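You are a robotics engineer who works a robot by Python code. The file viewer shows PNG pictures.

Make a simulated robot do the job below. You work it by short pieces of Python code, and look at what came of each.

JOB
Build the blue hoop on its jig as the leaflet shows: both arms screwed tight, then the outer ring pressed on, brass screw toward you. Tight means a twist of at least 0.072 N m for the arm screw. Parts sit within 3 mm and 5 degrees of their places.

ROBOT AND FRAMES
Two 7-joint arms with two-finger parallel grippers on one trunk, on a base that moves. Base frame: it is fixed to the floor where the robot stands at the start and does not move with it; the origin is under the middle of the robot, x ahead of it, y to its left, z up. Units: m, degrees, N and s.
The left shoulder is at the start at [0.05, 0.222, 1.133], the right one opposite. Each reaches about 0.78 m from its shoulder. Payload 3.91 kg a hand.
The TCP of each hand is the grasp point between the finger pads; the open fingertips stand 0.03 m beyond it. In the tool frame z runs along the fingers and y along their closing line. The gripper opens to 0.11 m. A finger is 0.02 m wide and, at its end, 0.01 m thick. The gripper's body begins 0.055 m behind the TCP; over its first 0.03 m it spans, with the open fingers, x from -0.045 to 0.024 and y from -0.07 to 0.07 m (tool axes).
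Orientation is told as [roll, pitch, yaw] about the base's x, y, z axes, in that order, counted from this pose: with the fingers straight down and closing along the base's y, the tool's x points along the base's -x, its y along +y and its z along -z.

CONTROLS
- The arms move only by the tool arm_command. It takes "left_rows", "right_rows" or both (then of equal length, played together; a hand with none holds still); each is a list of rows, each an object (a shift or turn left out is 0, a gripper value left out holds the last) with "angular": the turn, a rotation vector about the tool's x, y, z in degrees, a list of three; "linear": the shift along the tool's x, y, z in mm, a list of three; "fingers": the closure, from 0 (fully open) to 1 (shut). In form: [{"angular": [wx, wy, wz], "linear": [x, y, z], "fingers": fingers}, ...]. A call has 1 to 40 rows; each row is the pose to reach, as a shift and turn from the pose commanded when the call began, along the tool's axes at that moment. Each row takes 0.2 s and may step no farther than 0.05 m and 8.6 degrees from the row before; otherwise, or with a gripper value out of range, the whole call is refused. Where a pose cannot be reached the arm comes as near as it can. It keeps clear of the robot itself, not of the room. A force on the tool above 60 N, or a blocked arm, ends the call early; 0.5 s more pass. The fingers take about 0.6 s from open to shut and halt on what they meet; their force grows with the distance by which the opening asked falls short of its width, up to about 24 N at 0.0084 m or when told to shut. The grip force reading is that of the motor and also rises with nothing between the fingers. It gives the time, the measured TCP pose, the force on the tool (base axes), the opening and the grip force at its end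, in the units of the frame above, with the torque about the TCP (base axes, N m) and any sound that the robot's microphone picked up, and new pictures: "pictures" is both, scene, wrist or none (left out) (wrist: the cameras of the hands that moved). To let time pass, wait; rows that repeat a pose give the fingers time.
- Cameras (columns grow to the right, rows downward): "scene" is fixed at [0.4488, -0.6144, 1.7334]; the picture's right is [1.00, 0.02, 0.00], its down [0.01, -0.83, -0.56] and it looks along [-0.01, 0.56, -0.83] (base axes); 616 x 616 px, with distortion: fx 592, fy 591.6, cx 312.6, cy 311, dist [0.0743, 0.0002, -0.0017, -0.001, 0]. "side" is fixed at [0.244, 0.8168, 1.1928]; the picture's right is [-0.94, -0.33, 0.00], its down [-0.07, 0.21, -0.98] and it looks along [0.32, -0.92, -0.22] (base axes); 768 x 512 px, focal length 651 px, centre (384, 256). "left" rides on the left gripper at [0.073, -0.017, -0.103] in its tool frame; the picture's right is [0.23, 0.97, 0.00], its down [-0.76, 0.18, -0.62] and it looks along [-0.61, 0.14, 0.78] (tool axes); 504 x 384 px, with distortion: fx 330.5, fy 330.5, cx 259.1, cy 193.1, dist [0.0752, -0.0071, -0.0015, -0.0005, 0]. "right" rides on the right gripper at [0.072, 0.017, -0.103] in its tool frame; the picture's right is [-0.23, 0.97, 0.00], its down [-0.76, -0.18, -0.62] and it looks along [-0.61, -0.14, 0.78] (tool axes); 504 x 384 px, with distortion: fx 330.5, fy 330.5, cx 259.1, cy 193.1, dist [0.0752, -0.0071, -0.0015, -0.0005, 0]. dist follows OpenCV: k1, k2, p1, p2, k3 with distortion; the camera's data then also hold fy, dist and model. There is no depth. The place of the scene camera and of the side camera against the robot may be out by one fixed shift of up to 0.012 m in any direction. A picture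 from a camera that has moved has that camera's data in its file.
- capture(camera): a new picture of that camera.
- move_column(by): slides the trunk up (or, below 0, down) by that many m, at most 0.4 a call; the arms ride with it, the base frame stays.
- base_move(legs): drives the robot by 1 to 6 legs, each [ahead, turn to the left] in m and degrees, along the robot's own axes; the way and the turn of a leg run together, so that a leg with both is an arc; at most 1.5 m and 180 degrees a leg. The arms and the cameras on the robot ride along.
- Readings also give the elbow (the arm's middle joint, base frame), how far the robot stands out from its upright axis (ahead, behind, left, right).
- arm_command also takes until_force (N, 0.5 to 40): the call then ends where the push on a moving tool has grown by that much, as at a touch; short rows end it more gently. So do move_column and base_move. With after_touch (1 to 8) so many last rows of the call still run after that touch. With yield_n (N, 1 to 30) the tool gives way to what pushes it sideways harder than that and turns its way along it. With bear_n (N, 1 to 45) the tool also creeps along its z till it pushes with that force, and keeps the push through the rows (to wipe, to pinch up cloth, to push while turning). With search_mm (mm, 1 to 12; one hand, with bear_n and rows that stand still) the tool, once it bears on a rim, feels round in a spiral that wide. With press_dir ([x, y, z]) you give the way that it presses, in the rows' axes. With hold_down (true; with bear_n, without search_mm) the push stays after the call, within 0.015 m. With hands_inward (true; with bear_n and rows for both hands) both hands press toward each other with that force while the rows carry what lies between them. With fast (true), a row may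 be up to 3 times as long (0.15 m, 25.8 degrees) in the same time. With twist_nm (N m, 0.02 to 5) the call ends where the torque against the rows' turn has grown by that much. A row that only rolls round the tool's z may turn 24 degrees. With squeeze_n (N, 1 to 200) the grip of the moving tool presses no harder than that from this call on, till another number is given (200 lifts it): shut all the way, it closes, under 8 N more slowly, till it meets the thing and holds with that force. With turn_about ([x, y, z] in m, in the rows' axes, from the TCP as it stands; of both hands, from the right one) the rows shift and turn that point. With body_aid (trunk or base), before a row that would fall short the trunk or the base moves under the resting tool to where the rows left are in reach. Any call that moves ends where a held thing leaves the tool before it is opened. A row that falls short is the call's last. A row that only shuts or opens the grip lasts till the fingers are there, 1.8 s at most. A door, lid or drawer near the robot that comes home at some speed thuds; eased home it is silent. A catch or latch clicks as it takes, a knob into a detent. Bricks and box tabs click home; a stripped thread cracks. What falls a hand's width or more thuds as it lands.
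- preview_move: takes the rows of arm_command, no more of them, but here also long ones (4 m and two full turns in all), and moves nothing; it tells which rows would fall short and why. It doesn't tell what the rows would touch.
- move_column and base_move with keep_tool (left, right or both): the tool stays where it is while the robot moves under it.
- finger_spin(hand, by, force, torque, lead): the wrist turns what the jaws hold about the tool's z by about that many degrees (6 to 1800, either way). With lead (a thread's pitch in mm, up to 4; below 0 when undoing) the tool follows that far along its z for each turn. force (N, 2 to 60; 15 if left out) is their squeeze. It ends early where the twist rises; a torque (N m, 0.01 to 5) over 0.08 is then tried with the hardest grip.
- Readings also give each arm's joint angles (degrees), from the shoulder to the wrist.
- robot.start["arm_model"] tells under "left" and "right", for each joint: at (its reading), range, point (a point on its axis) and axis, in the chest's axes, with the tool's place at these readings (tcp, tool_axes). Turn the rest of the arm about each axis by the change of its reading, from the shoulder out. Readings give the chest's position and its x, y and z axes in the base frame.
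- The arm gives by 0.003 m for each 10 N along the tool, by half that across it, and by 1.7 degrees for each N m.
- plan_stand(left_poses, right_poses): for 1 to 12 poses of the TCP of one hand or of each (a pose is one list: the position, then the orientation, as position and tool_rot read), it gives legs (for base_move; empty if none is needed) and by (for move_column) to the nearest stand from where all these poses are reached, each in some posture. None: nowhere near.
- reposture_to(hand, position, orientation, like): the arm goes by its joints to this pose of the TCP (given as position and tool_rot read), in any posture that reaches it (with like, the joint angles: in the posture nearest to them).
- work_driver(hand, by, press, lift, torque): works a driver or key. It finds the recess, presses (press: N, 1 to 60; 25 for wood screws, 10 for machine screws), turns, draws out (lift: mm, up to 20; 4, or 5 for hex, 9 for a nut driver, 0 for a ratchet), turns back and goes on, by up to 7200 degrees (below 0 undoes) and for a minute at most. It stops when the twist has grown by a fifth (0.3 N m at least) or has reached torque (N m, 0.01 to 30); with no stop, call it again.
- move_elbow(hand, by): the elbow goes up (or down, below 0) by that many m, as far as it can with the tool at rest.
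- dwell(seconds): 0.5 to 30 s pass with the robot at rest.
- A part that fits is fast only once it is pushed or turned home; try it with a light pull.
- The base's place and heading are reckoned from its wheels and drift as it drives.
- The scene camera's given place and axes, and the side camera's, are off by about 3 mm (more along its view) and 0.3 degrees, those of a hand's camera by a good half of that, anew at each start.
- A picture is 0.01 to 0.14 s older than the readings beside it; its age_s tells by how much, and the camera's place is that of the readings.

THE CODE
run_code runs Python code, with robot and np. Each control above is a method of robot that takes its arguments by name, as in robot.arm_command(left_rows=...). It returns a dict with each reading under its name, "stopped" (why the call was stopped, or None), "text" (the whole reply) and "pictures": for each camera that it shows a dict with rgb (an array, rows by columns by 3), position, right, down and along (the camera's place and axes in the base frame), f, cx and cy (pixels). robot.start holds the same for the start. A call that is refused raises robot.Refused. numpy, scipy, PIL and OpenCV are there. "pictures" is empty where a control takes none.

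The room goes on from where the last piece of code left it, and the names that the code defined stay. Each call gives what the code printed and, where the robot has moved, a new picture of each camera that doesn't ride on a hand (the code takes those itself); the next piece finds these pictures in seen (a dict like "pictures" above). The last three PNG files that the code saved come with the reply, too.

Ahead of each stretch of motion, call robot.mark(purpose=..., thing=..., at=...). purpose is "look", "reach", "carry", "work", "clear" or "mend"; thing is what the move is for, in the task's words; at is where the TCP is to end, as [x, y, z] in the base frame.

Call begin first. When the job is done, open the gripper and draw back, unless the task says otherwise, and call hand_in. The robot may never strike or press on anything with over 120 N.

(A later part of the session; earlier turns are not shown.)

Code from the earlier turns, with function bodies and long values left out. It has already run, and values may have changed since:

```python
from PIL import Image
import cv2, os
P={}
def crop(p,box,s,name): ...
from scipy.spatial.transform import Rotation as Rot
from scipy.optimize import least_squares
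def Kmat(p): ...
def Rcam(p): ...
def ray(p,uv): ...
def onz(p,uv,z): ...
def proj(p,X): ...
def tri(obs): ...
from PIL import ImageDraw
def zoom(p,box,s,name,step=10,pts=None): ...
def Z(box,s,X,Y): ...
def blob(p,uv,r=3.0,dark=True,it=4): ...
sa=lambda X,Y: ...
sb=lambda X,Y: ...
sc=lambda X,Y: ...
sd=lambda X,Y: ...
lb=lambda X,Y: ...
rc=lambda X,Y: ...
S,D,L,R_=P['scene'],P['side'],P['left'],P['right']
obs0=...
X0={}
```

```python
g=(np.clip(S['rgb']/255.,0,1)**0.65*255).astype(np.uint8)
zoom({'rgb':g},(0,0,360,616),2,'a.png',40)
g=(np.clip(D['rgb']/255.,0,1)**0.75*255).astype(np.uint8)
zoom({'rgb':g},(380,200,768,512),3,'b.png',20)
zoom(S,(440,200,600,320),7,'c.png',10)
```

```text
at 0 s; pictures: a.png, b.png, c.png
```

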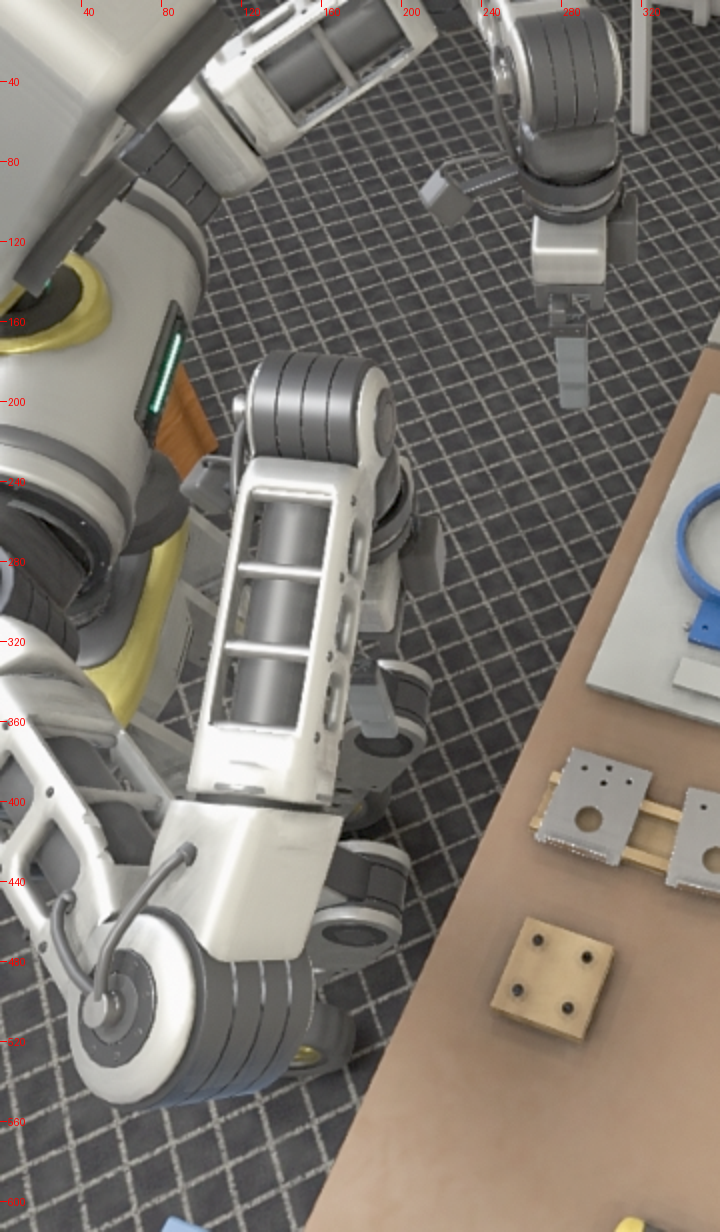

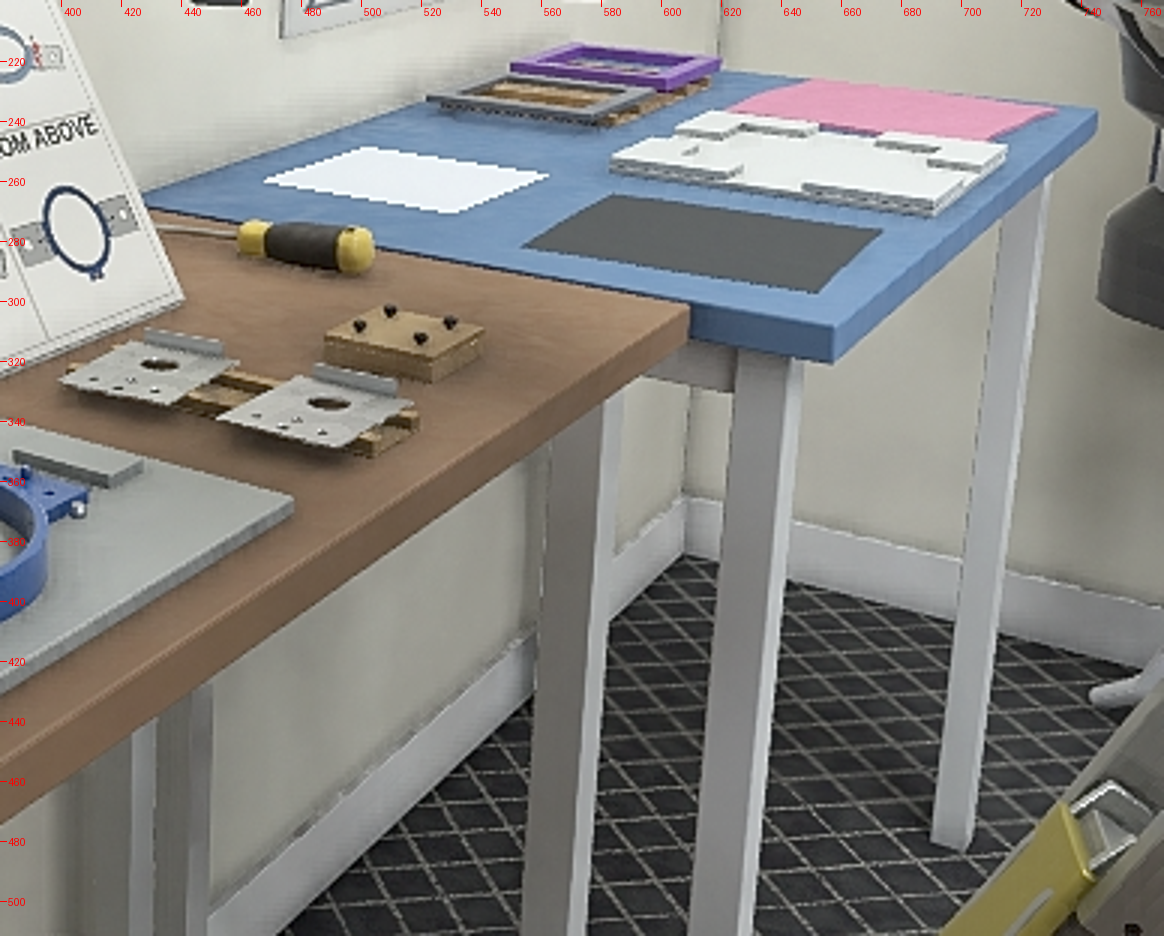

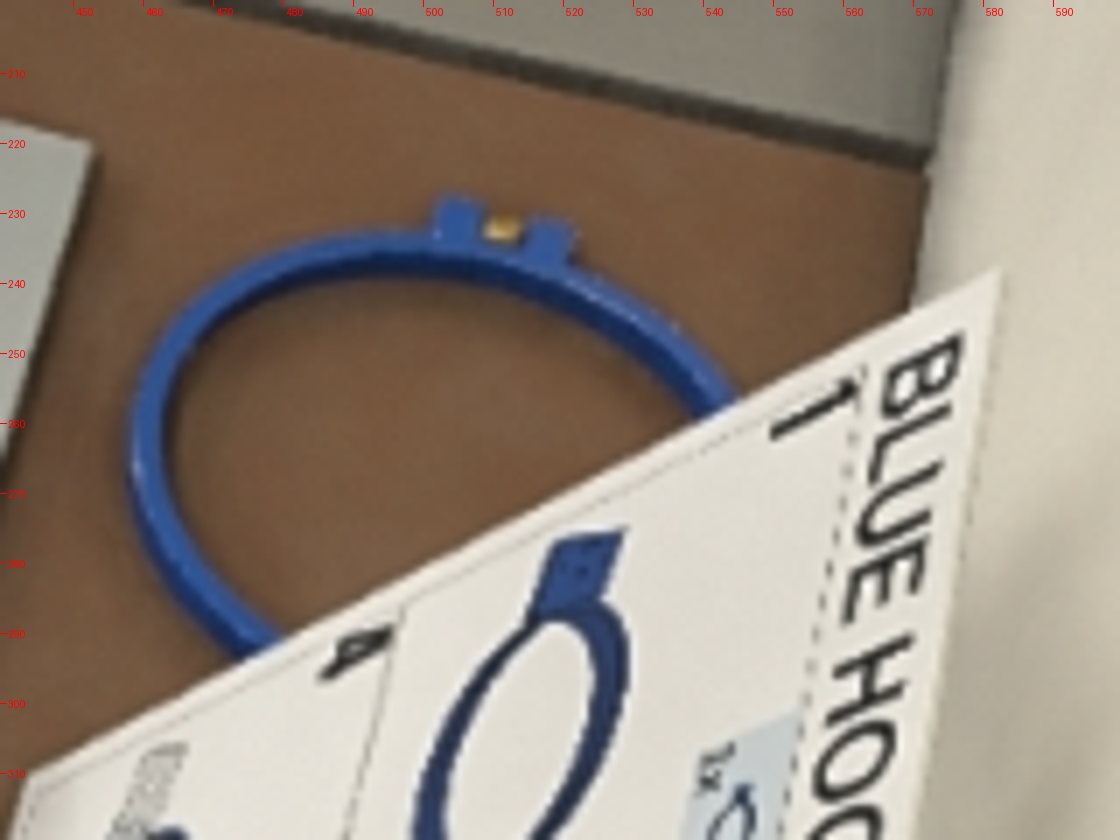

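```python
def adj(p,dt,dr):
    q=dict(p); Rr=Rot.from_rotvec(dr).as_matrix()
    q['position']=np.array(p['position'])+dt
    for k in ['right','down','along']: q[k]=Rr@np.array(p[k],float)
    return q
names=list(obs0); cams=['scene','side','left','right']
def unpack(x):
    sh=x[:3]; Q={}
    for i,c in enumerate(cams):
        Q[c]=adj(P[c],x[3+6*i:6+6*i]+(sh if i<2 else 0),x[6+6*i:9+6*i])
    return Q,x[27:].reshape(-1,3)
def res(x):
    Q,X=unpack(x); r=list(x[:3]/0.007)
    for i,c in enumerate(cams):
        r+=list(x[3+6*i:6+6*i]/(0.003 if i<2 else 0.0012))+list(x[6+6*i:9+6*i]/np.radians(0.25 if i<2 else 0.15))
    for k,Xk in zip(names,X):
        for c,uv in obs0[k]: r+=list((proj(Q[c],Xk)[0]-uv)/(0.25 if c!='side' else 0.4))
    return np.array(r)
x0=np.r_[np.zeros(27),np.array([X0[k] for k in names]).ravel()]
sol=least_squares(res,x0,x_scale=0.001); Q,Xs=unpack(sol.x); print(sol.cost,sol.x[:27])
W0=dict(zip(names,Xs))
C=np.mean([W0[k] for k in ['RhN','RhF','LhN','LhF']],0)
v=(W0['LhN']+W0['LhF']-W0['RhN']-W0['RhF']); v[2]=0; print('span',np.linalg.norm(v)/2); v/=np.linalg.norm(v); u=np.array([v[1],-v[0],0]); 
print('C',C,'yaw',np.degrees(np.arctan2(u[1],u[0])))
T=lambda X:np.array([(X-C)@u,(X-C)@v,X[2]])
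for k in names: print(k,W0[k],T(W0[k]))
se=lambda X,Y:Z((440,200),7,X,Y); s2=lambda X,Y:Z((380,200),3,X,Y)
def t2(n,a,b,ca='scene',cb='side'):
    X,e=tri([(Q[ca],a),(Q[cb],b)]); print(n,X,T(X),e); return X
t2('jigFL',sa(452,101),sd(718,524)); t2('jigFR',sa(78,964),sd(1375,124)); t2('jigBL',sa(1040,243),sd(287,319)); t2('jigBR',sa(766,1172),sd(990,20))
t2('blockL front outer',sa(648,172),sd(594,395)); t2('blockL back outer',sa(812,213),sd(472,340)); t2('blockL front in',sa(623,233),sd(661,361))
t2('brass',se(502,229),sd(80,238))
t2('leaf top L',se(1000,268),(211.5,180)); t2('leaf bot L',se(28,775),(283.5,361.5)); t2('leaf bot R',sb(893,1040),sc(432,277)); t2('leaf top R',(540.5,525),(382.5,163.5))
t2('driver butt',rc(125,460),sc(830,160),'right')
t2('A1 corner',sb(340,85),sc(785,622));t2('A1 corner',sb(577,158),sc(505,556));t2('A1 corner',sb(472,436),sc(695,457));t2('A1 corner',sb(224,352),sc(965,520))
t2('A1 lip',sb(255,352),sc(925,465));t2('A1 lip',sb(441,410),sc(735,428))
t2('A1 big',sb(386,297),sc(767,521));t2('A2 big',sb(771,419),sc(373,430))
t2('rail',sb(270,180),sc(872,600)); t2('block',sb(201,592),sc(1008,415)); t2('block',sb(92,853),sc(1132,347))
for uv in [(355,172),(153,615)]: print('edge',T(onz(Q['scene'],uv,0.82)))
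print('table corner',T(onz(Q['side'],s2(690,306),0.82)), 'jig foot',T(onz(Q['side'],sd(718,548),0.82)),T(onz(Q['side'],sd(718,548),0.815)))
print('robot',T(np.zeros(3)))
```

```text
150.97367612015648 [-0.0054  0.0027 -0.0046  0.0001 -0.0005 -0.0018 -0.0021 -0.0018 -0.0005 -0.001   0.001   0.001  -0.0024 -0.0011 -0.0005 -0.0004 -0.0001  0.001
  0.0021 -0.0005 -0.003   0.0006 -0.     -0.0009 -0.0032  0.0018  0.0022]
span 0.20906909949274421
C [0.5584 0.0808 0.8374] yaw -18.899493475156792
RhN [ 0.5067 -0.0116  0.8374] [-0.019  -0.1042  0.8374]
RhF [ 0.5424 -0.0246  0.8386] [ 0.019  -0.1049  0.8386]
LhN [0.5733 0.1862 0.8368] [-0.0201  0.1045  0.8368]
LhF [0.6113 0.1733 0.837 ] [0.0201 0.1046 0.837 ]
A1n [ 0.4025 -0.1522  0.8316] [-0.072  -0.2709  0.8316]
A1f [ 0.4402 -0.1648  0.8319] [-0.0323 -0.2707  0.8319]
A1p1 [ 0.4233 -0.1521  0.8323] [-0.0524 -0.2642  0.8323]
A1p2 [ 0.4188 -0.166   0.8315] [-0.0521 -0.2788  0.8315]
A2n [ 0.5024 -0.1865  0.832 ] [ 0.0335 -0.2711  0.832 ]
A2f [ 0.5412 -0.1954  0.8319] [ 0.0731 -0.2669  0.8319]
A2p1 [ 0.5231 -0.1842  0.8323] [ 0.0525 -0.2622  0.8323]
A2p2 [ 0.5196 -0.1987  0.832 ] [ 0.0538 -0.277   0.832 ]
S1 [ 0.3731 -0.304   0.8416] [-0.0507 -0.4241  0.8416]
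S2 [ 0.4107 -0.3166  0.8416] [-0.011  -0.4238  0.8416]
S3 [ 0.3606 -0.3415  0.8417] [-0.0504 -0.4636  0.8417]
S4 [ 0.3982 -0.3543  0.8415] [-0.0107 -0.4635  0.8415]
jigFL [0.5202 0.2934 0.8281] [-0.1051  0.1887  0.8281] [np.float64(0.9), np.float64(0.9)]
jigFR [ 0.4008 -0.065   0.8296] [-0.1019 -0.189   0.8296] [np.float64(0.3), np.float64(0.3)]
jigBL [0.7177 0.2284 0.8286] [0.1029 0.1912 0.8286] [np.float64(0.6), np.float64(0.6)]
jigBR [ 0.5977 -0.1316  0.8304] [ 0.1059 -0.1882  0.8304] [np.float64(0.7), np.float64(0.7)]
blockL front outer [0.5851 0.252  0.8362] [-0.0302  0.1706  0.8362] [np.float64(0.1), np.float64(0.1)]
blockL back outer [0.6402 0.234  0.8365] [0.0278 0.1714 0.8365] [np.float64(0.8), np.float64(0.8)]
blockL front in [0.5758 0.2247 0.8356] [-0.0301  0.1418  0.8356] [np.float64(0.7), np.float64(0.7)]
brass [0.831  0.1982 0.8276] [0.2199 0.1994 0.8276] [np.float64(1.5), np.float64(1.5)]
leaf top L [ 0.8174 -0.043   1.0853] [ 0.2852 -0.0332  1.0853] [np.float64(1.8), np.float64(1.8)]
leaf bot L [0.6769 0.0074 0.8257] [ 0.1359 -0.0311  0.8257] [np.float64(1.3), np.float64(1.3)]
leaf bot R [ 0.5372 -0.3889  0.8268] [ 0.1321 -0.4513  0.8268] [np.float64(0.0), np.float64(0.0)]
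leaf top R [ 0.6783 -0.4408  1.0863] [ 0.2823 -0.4547  1.0863] [np.float64(0.1), np.float64(0.1)]
driver butt [ 0.4447 -0.5053  0.8401] [ 0.0823 -0.5914  0.8401] [np.float64(0.3), np.float64(0.3)]
A1 corner [ 0.3923 -0.1335  0.8319] [-0.0878 -0.2566  0.8319] [np.float64(0.1), np.float64(0.1)]
A1 corner [ 0.4602 -0.1553  0.8318] [-0.0164 -0.2552  0.8318] [np.float64(0.6), np.float64(0.6)]
A1 corner [ 0.4324 -0.2386  0.8324] [-0.0157 -0.343   0.8324] [np.float64(0.5), np.float64(0.5)]
A1 corner [ 0.3643 -0.2154  0.8317] [-0.0878 -0.3431  0.8317] [np.float64(0.0), np.float64(0.0)]
A1 lip [ 0.3741 -0.22    0.8427] [-0.0769 -0.3443  0.8427] [np.float64(0.6), np.float64(0.6)]
A1 lip [ 0.4233 -0.2355  0.8419] [-0.0254 -0.3431  0.8419] [np.float64(0.4), np.float64(0.4)]
A1 big [ 0.4078 -0.1986  0.832 ] [-0.052  -0.3132  0.832 ] [np.float64(0.2), np.float64(0.2)]
A2 big [ 0.5123 -0.2324  0.8326] [ 0.0578 -0.3113  0.8326] [np.float64(0.5), np.float64(0.5)]
rail [ 0.3756 -0.162   0.8289] [-0.0943 -0.2889  0.8289] [np.float64(1.9), np.float64(1.9)]
block [ 0.3631 -0.2841  0.8366] [-0.0666 -0.4085  0.8366] [np.float64(0.2), np.float64(0.2)]
block [ 0.3402 -0.3507  0.8371] [-0.0667 -0.479   0.8371] [np.float64(0.3), np.float64(0.3)]
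edge [-0.1297  0.2664  0.82  ]
edge [-0.1257 -0.6527  0.82  ]
table corner [-0.129  -0.6627  0.82  ] jig foot [-0.1034  0.1886  0.82  ] [-0.0974  0.1831  0.815 ]
robot [-0.5021 -0.2573  0.    ]
at 0 s; pictures: none, as the robot has not moved
```

```python
R0=np.diag([-1.,1,-1])
def Rof(rpy): return Rot.from_euler('xyz',rpy,degrees=True).as_matrix()@R0
def rpyof(R): return Rot.from_matrix(R@R0).as_euler('xyz',degrees=True)
YT=np.degrees(np.arctan2(u[1],u[0])); C0=C.copy(); U0=u.copy(); V0=v.copy()
def W(a,b,z): return np.array([*(C0[:2]+a*U0[:2]+b*V0[:2]),z])
def pose(a,b,z,y): return [*map(float,W(a,b,z)),0,0,float(YT+y)]
Lp=[pose(0.22,0.195,0.852,90),pose(0.057,-0.308,0.857,96),pose(0,0.1435,0.862,-90),pose(-0.011,-0.424,0.868,90),pose(-0.088,0,0.87,180)]
Rp=[pose(-0.052,-0.31,0.857,-90),pose(0,-0.1435,0.862,-90),pose(-0.011,-0.464,0.868,-90),pose(0.13,-0.59,0.86,0),pose(0,-0.078,0.88,-90)]
r=robot.plan_stand(left_poses=Lp,right_poses=Rp); print(r['text'])
print(np.round((res(sol.x)[27:]),1).reshape(-1,2).T)
```

```text
legs: [[0.0, -18.4], [0.2372, 0.0], [0.0, 3.4]]
by: 0.1
[[ -0.4   0.6   2.5  -4.5  -1.1 -13.5  -0.1   1.5   0.    1.9   1.3   0.6   1.7  -0.3   0.2   0.9   0.1   0.2   1.4   0.2  -0.3   1.3  -0.2   0.2
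    0.5  -0.1   2.    0.5   0.1   1.1   0.6  -0.    1.3   0.2  -0.2  -0.2   0.1  -0.4   0.1  -0.   -0.    0.1   0.   -0.5   0.4  -0.2  -0.1]
 [  1.2   1.7   0.2   0.3  -2.5  -5.5  -2.6  -0.6   0.5   0.9   0.1   0.5   0.5   0.1   0.8   0.8   0.1   0.7   0.8  -0.5   0.7   1.1   0.2   0.1
   -0.3   0.9   1.4  -0.1   0.2   0.4  -0.2   0.2   0.5  -0.2  -0.1   0.2  -0.1  -0.3  -0.   -0.1  -0.2   0.1  -0.3  -0.5  -0.2  -0.4  -0.2]]
at 0 s; pictures: scene, side
```

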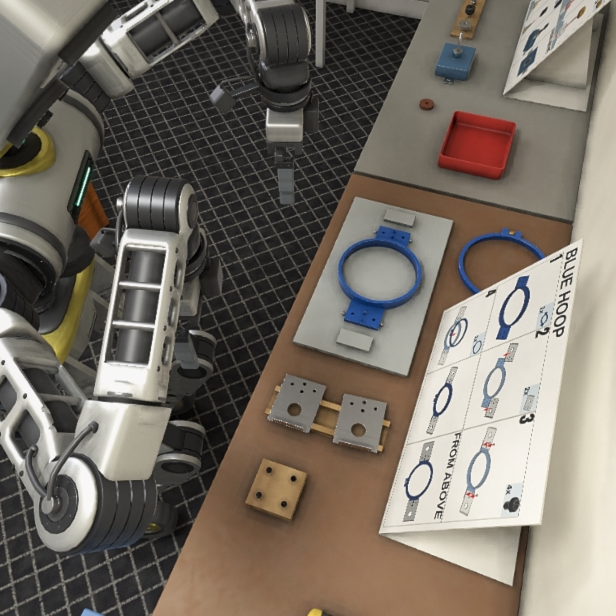

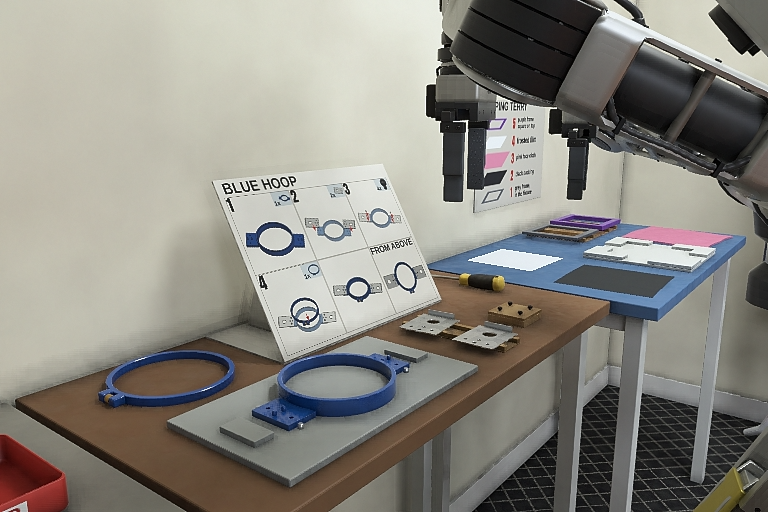

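```python
AM=robot.start['arm_model']
def fk(h,q,full=False):
    m=AM[h]; Rm=np.eye(3); t=np.zeros(3); pts=[]
    for i in range(7):
        a=np.array(m['axis'][i]); a=a/np.linalg.norm(a); p=np.array(m['point'][i])
        pts.append(Rm@p+t)
        Ri=Rot.from_rotvec(a*np.radians(q[i]-m['at'][i])).as_matrix()
        t=t+Rm@(p-Ri@p); Rm=Rm@Ri
    out=(Rm@np.array(m['tcp'])+t, Rm@np.array(m['tool_axes']).T)
    return out+(pts,) if full else out
def ik(h,p,R,q0,w=0.0002):
    rg=np.array(AM[h]['range'])
    def f(q):
        a,B=fk(h,q); return np.r_[(a-p)*100,Rot.from_matrix(B@R.T).as_rotvec()*30,(q-q0)*w*10]
    s=least_squares(f,np.clip(q0,rg[:,0]+1.1,rg[:,1]-1.1),bounds=(rg[:,0]+1,rg[:,1]-1))
    e=f(s.x); return s.x,np.linalg.norm(e[:3])*10,np.degrees(np.linalg.norm(e[3:6])/30)
def test(stand,h,poses):
    x,y,hd,zc=stand; Rb=Rot.from_euler('z',hd,degrees=True).as_matrix()
    for ps in poses:
        p=Rb.T@(np.array(ps[:3])-[x,y,zc]); R=Rb.T@Rof(ps[3:]); best=None
        for j7 in [-120,0,120]:
            q0=np.array([70,25,-60,70,-50,70,j7]); q,e,ea=ik(h,p,R,q0)
            if best is None or e+ea<best[1]+best[2]-0.05: best=(q,e,ea)
        print(h,np.round(T(np.array(ps[:3])),3),round(ps[5]-YT),np.round(best[0]),round(best[1],1),round(best[2],1),'elbow',np.round(fk(h,best[0],True)[2][3],2))
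for d in [0.18]:
    st=(d*np.cos(np.radians(9.5)),-d*np.sin(np.radians(9.5)),-19,1.132); print(d,T(np.array(st[:3])))
    test(st,'left',Lp); test(st,'right',Rp)
for sub in [Lp[:1],Lp[1:2],Lp[2:3],Lp[3:4],Lp[4:]]:
    print(robot.plan_stand(left_poses=sub)['text'].replace('\n',' '))
```

```text
0.18 [ -0.3246  -0.2279 -19.    ]
left [0.22  0.195 0.852] 90 [ 78.  48. -86.  54. -93.  81. -85.] 0.0 0.0 elbow [ 0.26  0.43 -0.04]
left [ 0.057 -0.308  0.857] 96 [  78.    1.  -93.   86. -102.   86.    2.] 0.0 0.0 elbow [ 0.34  0.21 -0.06]
left [0.    0.144 0.862] -90 [  57.   87.  -72.  121. -100.   78.  125.] 0.0 0.0 elbow [ 0.08  0.52 -0.01]
left [-0.011 -0.424  0.868] 90 [ 79. -22. -95.  71. -99.  86.   4.] 0.0 0.0 elbow [ 0.31  0.09 -0.05]
left [-0.088 -0.     0.87 ] 180 [  56.   70.  -76.  143. -109.   89.   72.] 17.8 2.0 elbow [ 0.15  0.5  -0.06]
right [-0.052 -0.31   0.857] -90 [  58.   32.  -79.  132. -115.  102.    4.] 0.0 0.0 elbow [ 0.27 -0.37 -0.14]
right [-0.    -0.144  0.862] -90 [  76.    0.  -92.   97. -105.   90.    6.] 0.0 0.0 elbow [ 0.34 -0.2  -0.07]
right [-0.011 -0.464  0.868] -90 [  58.   66.  -72.  132. -107.   90.  -26.] 0.0 0.0 elbow [ 0.17 -0.49 -0.07]
right [ 0.13 -0.59  0.86] 0 [  71.   63.  -79.   92.  -99.   84. -152.] 0.0 0.0 elbow [ 0.19 -0.48 -0.05]
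right [-0.    -0.078  0.88 ] -90 [ 85. -13. -97.  82. -94.  84.   6.] 0.0 0.0 elbow [ 0.33 -0.14 -0.03]
legs: [[0.225, 0.0], [0.0, -30.0]] by: 0.0
legs: [[0.0, -45.0], [0.2121, 0.0], [0.0, 45.0]] by: 0.0
legs: [[0.15, 0.0]] by: 0.0
legs: [[0.0, -63.4], [0.1677, 0.0], [0.0, 48.4]] by: 0.0
legs: [] by: 0.0
at 0 s; pictures: scene, side
```

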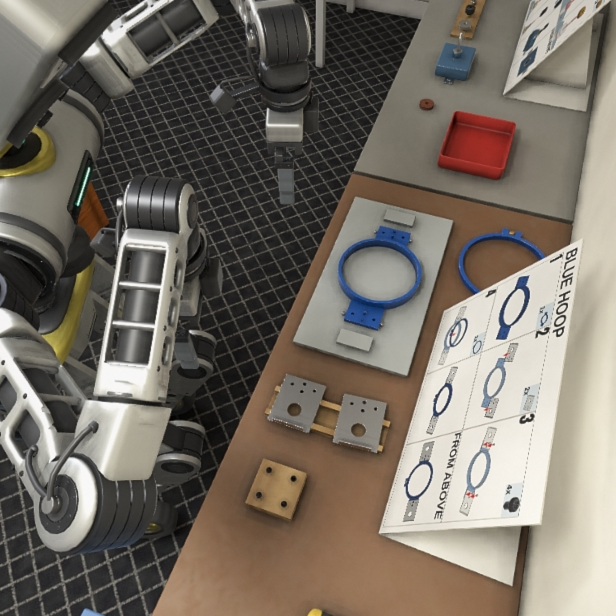

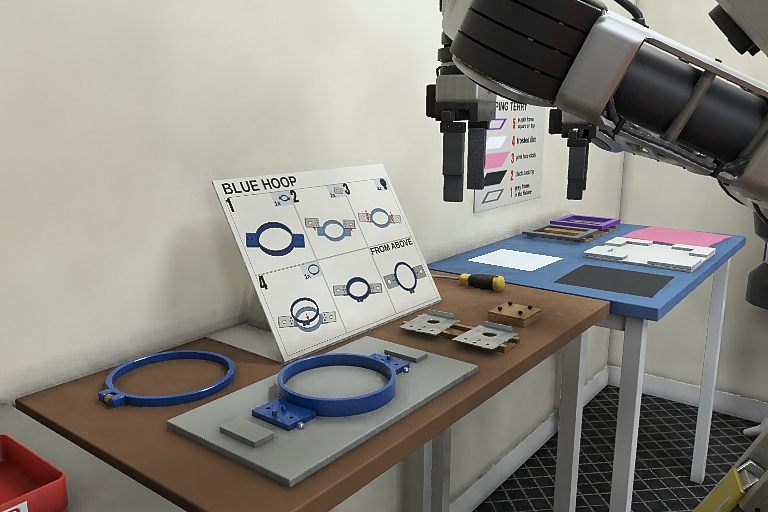

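```python
def arcstand(d,turn,zc):
    a=np.radians(turn); 
    return (d*np.sin(a)/a, d*(1-np.cos(a))/a, turn, zc)
for d,turn,zc in [(0.16,-19,1.132),(0.17,-22,1.17),(0.17,-26,1.17),(0.18,-24,1.2)]:
    st=arcstand(d,turn,zc); print(d,turn,zc,T(np.array(st[:3])))
    test(st,'left',Lp); test(st,'right',Rp)
```

```text
0.16 -19 1.132 [ -0.345   -0.2313 -19.    ]
left [0.22  0.195 0.852] 90 [ 80.  42. -89.  42. -91.  80. -90.] 0.0 0.0 elbow [ 0.28  0.41 -0.04]
left [ 0.057 -0.308  0.857] 96 [  79.    1.  -94.   82. -100.   85.   -2.] 0.0 0.0 elbow [ 0.34  0.2  -0.06]
left [0.    0.144 0.862] -90 [  57.   83.  -71.  117. -100.   79.  124.] 0.0 0.0 elbow [ 0.1   0.52 -0.02]
left [-0.011 -0.424  0.868] 90 [  85.  -22. -100.   68.  -92.   81.    1.] 0.0 0.0 elbow [ 0.32  0.09 -0.03]
left [-0.088 -0.     0.87 ] 180 [  49.   70.  -67.  143. -110.   91.   70.] 3.6 0.4 elbow [ 0.14  0.5  -0.07]
right [-0.052 -0.31   0.857] -90 [  60.   32.  -80.  127. -114.  100.    1.] 0.0 0.0 elbow [ 0.28 -0.36 -0.13]
right [-0.    -0.144  0.862] -90 [  77.   -0.  -93.   92. -103.   88.    3.] 0.0 0.0 elbow [ 0.34 -0.2  -0.07]
right [-0.011 -0.464  0.868] -90 [  60.   63.  -72.  128. -106.   91.  -28.] 0.0 0.0 elbow [ 0.18 -0.48 -0.07]
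right [ 0.13 -0.59  0.86] 0 [  73.   60.  -81.   86.  -98.   84. -153.] 0.0 0.0 elbow [ 0.21 -0.47 -0.05]
right [-0.    -0.078  0.88 ] -90 [ 86. -14. -98.  77. -93.  83.   2.] 0.0 0.0 elbow [ 0.33 -0.13 -0.02]
0.17 -22 1.17 [ -0.3348  -0.2341 -22.    ]
left [0.22  0.195 0.852] 90 [ 74.  49. -87.  48. -92.  76. -88.] 0.0 0.0 elbow [ 0.25  0.43 -0.06]
left [ 0.057 -0.308  0.857] 96 [  71.    5.  -91.   85. -109.   86.    0.] 0.0 0.0 elbow [ 0.33  0.23 -0.1 ]
left [0.    0.144 0.862] -90 [  53.   88.  -76.  118. -103.   70.  125.] 0.0 0.0 elbow [ 0.08  0.52 -0.01]
left [-0.011 -0.424  0.868] 90 [  77.  -18.  -99.   72. -100.   81.    4.] 0.0 0.0 elbow [ 0.32  0.11 -0.07]
left [-0.088 -0.     0.87 ] 180 [  41.   75.  -71.  143. -119.   83.   71.] 6.3 0.7 elbow [ 0.12  0.5  -0.07]
right [-0.052 -0.31   0.857] -90 [  53.   28.  -81.  124. -122.   99.   -3.] 0.0 0.0 elbow [ 0.27 -0.35 -0.16]
right [-0.    -0.144  0.862] -90 [  71.   -4.  -94.   88. -109.   87.    1.] 0.0 0.0 elbow [ 0.33 -0.18 -0.1 ]
right [-0.011 -0.464  0.868] -90 [  55.   58.  -74.  125. -113.   88.  -28.] 0.0 0.0 elbow [ 0.2  -0.46 -0.1 ]
right [ 0.13 -0.59  0.86] 0 [  71.   55.  -85.   84. -100.   78. -153.] 0.0 0.0 elbow [ 0.23 -0.45 -0.06]
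right [-0.    -0.078  0.88 ] -90 [ 79. -18. -99.  74. -98.  82.  -0.] 0.0 0.0 elbow [ 0.32 -0.11 -0.05]
0.17 -26 1.17 [ -0.3345  -0.24   -26.    ]
left [0.22  0.195 0.852] 90 [ 71.  57. -84.  53. -92.  76. -87.] 0.0 0.0 elbow [ 0.22  0.46 -0.06]
left [ 0.057 -0.308  0.857] 96 [  69.   11.  -88.   91. -111.   88.    3.] 0.0 0.0 elbow [ 0.33  0.26 -0.11]
left [0.    0.144 0.862] -90 [  53.   96.  -80.  119. -101.   65.  124.] 0.0 0.0 elbow [0.04 0.52 0.01]
left [-0.011 -0.424  0.868] 90 [  75.  -12.  -96.   78. -104.   84.    8.] 0.0 0.0 elbow [ 0.33  0.14 -0.08]
left [-0.088 -0.     0.87 ] 180 [  49.   82.  -82.  143. -118.   76.   71.] 15.6 1.6 elbow [ 0.1   0.51 -0.04]
right [-0.052 -0.31   0.857] -90 [  56.   23.  -83.  120. -121.   99.   -5.] 0.0 0.0 elbow [ 0.28 -0.32 -0.16]
right [-0.    -0.144  0.862] -90 [  73.  -10.  -96.   83. -106.   85.   -2.] 0.0 0.0 elbow [ 0.33 -0.15 -0.09]
right [-0.011 -0.464  0.868] -90 [  58.   51.  -76.  121. -113.   90.  -29.] 0.0 0.0 elbow [ 0.22 -0.44 -0.1 ]
right [ 0.13 -0.59  0.86] 0 [  74.   47.  -88.   80.  -99.   78. -154.] 0.0 0.0 elbow [ 0.26 -0.43 -0.06]
right [-0.    -0.078  0.88 ] -90 [  69.  -22.  -90.   70. -111.   90.   -6.] 4.2 0.5 elbow [ 0.3  -0.09 -0.1 ]
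0.18 -24 1.2 [ -0.3247  -0.2359 -24.    ]
left [0.22  0.195 0.852] 90 [ 69.  53. -86.  52. -92.  72. -87.] 0.0 0.0 elbow [ 0.23  0.45 -0.07]
left [ 0.057 -0.308  0.857] 96 [  65.    8.  -89.   87. -115.   87.    1.] 0.0 0.0 elbow [ 0.32  0.24 -0.13]
left [0.    0.144 0.862] -90 [  49.   91.  -81.  118. -106.   62.  126.] 0.0 0.0 elbow [ 0.06  0.52 -0.01]
left [-0.011 -0.424  0.868] 90 [  70.  -15.  -98.   73. -107.   82.    6.] 0.0 0.0 elbow [ 0.31  0.13 -0.1 ]
left [-0.088 -0.     0.87 ] 180 [  33.   77.  -72.  143. -127.   77.   73.] 4.0 0.4 elbow [ 0.1   0.51 -0.07]
right [-0.052 -0.31   0.857] -90 [  48.   26.  -82.  121. -128.   98.   -6.] 0.0 0.0 elbow [ 0.26 -0.34 -0.18]
right [-0.    -0.144  0.862] -90 [  66.   -7.  -95.   85. -114.   86.   -1.] 0.0 0.0 elbow [ 0.32 -0.17 -0.12]
right [-0.011 -0.464  0.868] -90 [  51.   55.  -75.  122. -118.   87.  -29.] 0.0 0.0 elbow [ 0.2  -0.45 -0.12]
right [ 0.13 -0.59  0.86] 0 [  69.   51.  -88.   82. -101.   75. -153.] 0.0 0.0 elbow [ 0.24 -0.44 -0.07]
right [-0.    -0.078  0.88 ] -90 [  74.  -21. -101.   71. -103.   81.   -1.] 0.0 0.0 elbow [ 0.31 -0.1  -0.08]
at 0 s; pictures: none, as the robot has not moved
```

```python
robot.mark(purpose="reach",thing="stand square to the hoop jig and its parts",at=[0.357,-0.306,1.099])
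r=robot.base_move(legs=[[0.16,-20.0]]); print(r['text'])
ST=r
def cap(c,n=1):
    r=robot.capture(camera=c); p=dict(r['pictures'][c])
    if n>1:
        acc=p['rgb'].astype(float)
        for _ in range(n-1): acc+=robot.capture(camera=c)['pictures'][c]['rgb']
        p['rgb']=(acc/n+.5).astype(np.uint8)
    p['read']={k:v for k,v in r.items() if k not in('pictures','text')}
    return p
P1={c:cap(c,4) for c in ['left','right','scene','side']}
print(P1['left']['read'].keys())
Image.fromarray(np.hstack([P1['left']['rgb'],P1['right']['rgb']])).resize((1764,672),Image.BICUBIC).save('a.png')
```

```text
t: 1.7
left_position: [0.5542, -0.0926, 1.1254]
left_tool_rot: [0.0, 0.1, -19.8]
left_force: [-0.7, 0.0, 0.3]
left_wrist_torque: [0.01, -0.02, 0.01]
left_width: 0.11
left_gripper_force: 0.1
left_joint angles: [113.6, 26.4, -84.7, 96.6, -66.7, 102.6, -106.1]
left_elbow: [0.5533, 0.189, 1.2443]
right_position: [0.3585, -0.3012, 1.099]
right_tool_rot: [0.0, 0.1, -19.9]
right_force: [-0.5, -0.3, 0.2]
right_wrist_torque: [0.04, 0.02, 0.02]
right_width: 0.1102
right_gripper_force: 0.1
right_joint angles: [97.5, 52.6, -60.6, 130.1, -62.0, 112.9, -95.4]
right_elbow: [0.229, -0.5302, 1.1666]
trunk travel left (down, up): [-0.375, 0.107]
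robot x, y, heading: [0.1555, -0.0262, -19.9]
stands out: [0.442, 0.293, 0.396, 0.516]
chest position: [0.1561, -0.0265, 1.1333]
chest axes: [[0.9401, -0.341, -0.0003], [0.341, 0.9401, 0.0002], [0.0002, -0.0003, 1.0]]
dict_keys(['stopped', 'taken'])
at 2 s; pictures: scene, side, a.png
```

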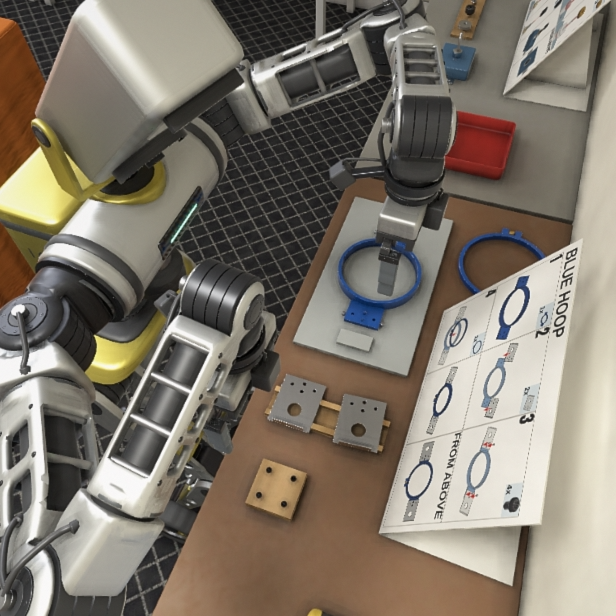

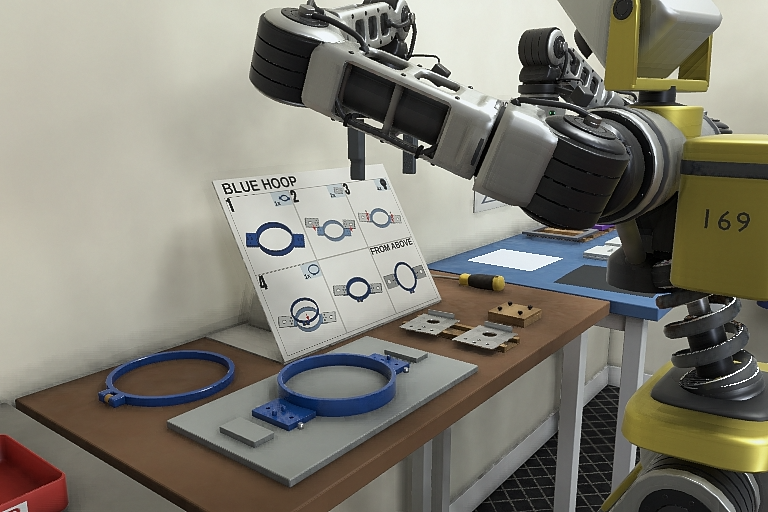

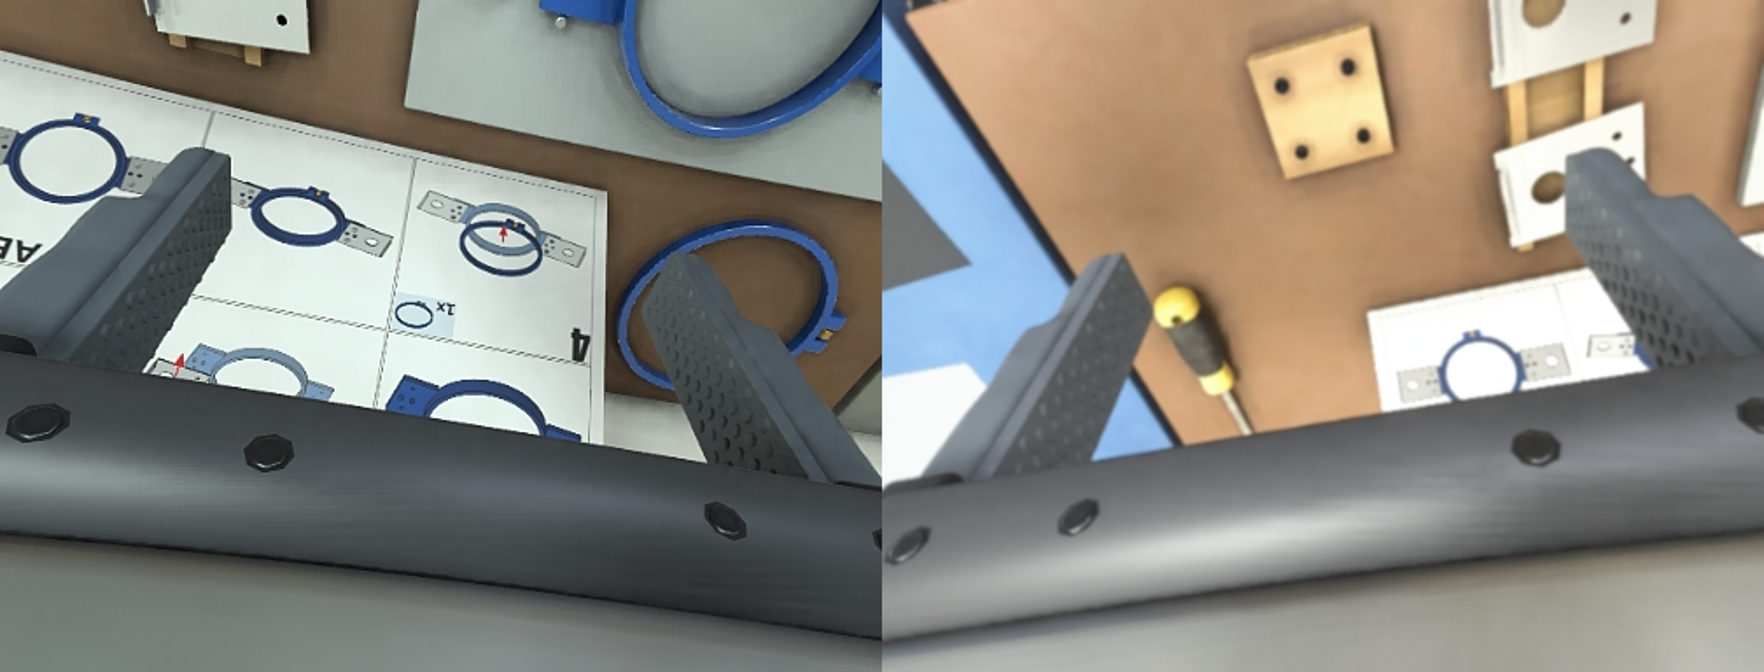

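```python
im=zoom(P1['left'],(0,50,360,260),5,None,1000).rotate(180); im.save('a.png')
zoom(P1['left'],(340,110,504,240),7,'b.png')
for k in ['S1','S2','S3','S4','A1f','A2n']:
    uv=proj(adj(P1['right'],np.zeros(3),np.zeros(3)),W0[k])[0]; b=blob(P1['right'],uv,5); b=blob(P1['right'],b,4)
    print(k,uv,np.array(b),onz(P1['right'],b,W0[k][2])-W0[k])
k='A2f'; uv=proj(P1['left'],W0[k])[0]; b=blob(P1['left'],uv,5); print(k,uv,b,onz(P1['left'],b,W0[k][2])-W0[k])
P1['side']=cap('side',8)
zoom(P1['side'],(380,280,550,365),9,'c.png')
```

```text
S1 [264.2593  36.3625] [265.9457  37.9238] [0.0021 0.0007 0.    ]
S2 [273.1991  75.8212] [274.7204  77.3439] [0.0022 0.0005 0.    ]
S3 [226.544   47.1848] [228.1145  48.6888] [0.002  0.0005 0.    ]
S4 [237.8695  85.1026] [239.4841  86.6251] [0.0023 0.0005 0.    ]
A1f [423.3967   8.4716] [424.4583  10.0007] [0.0018 0.0005 0.    ]
A2n [418.3871  76.1505] [419.5175  77.3471] [0.002  0.0006 0.    ]
A2f [160.662   10.3819] (np.float64(160.5957346418798), np.float64(11.077569123336794)) [ 0.0006 -0.0003  0.    ]
at 2 s; pictures: a.png, b.png, c.png
```

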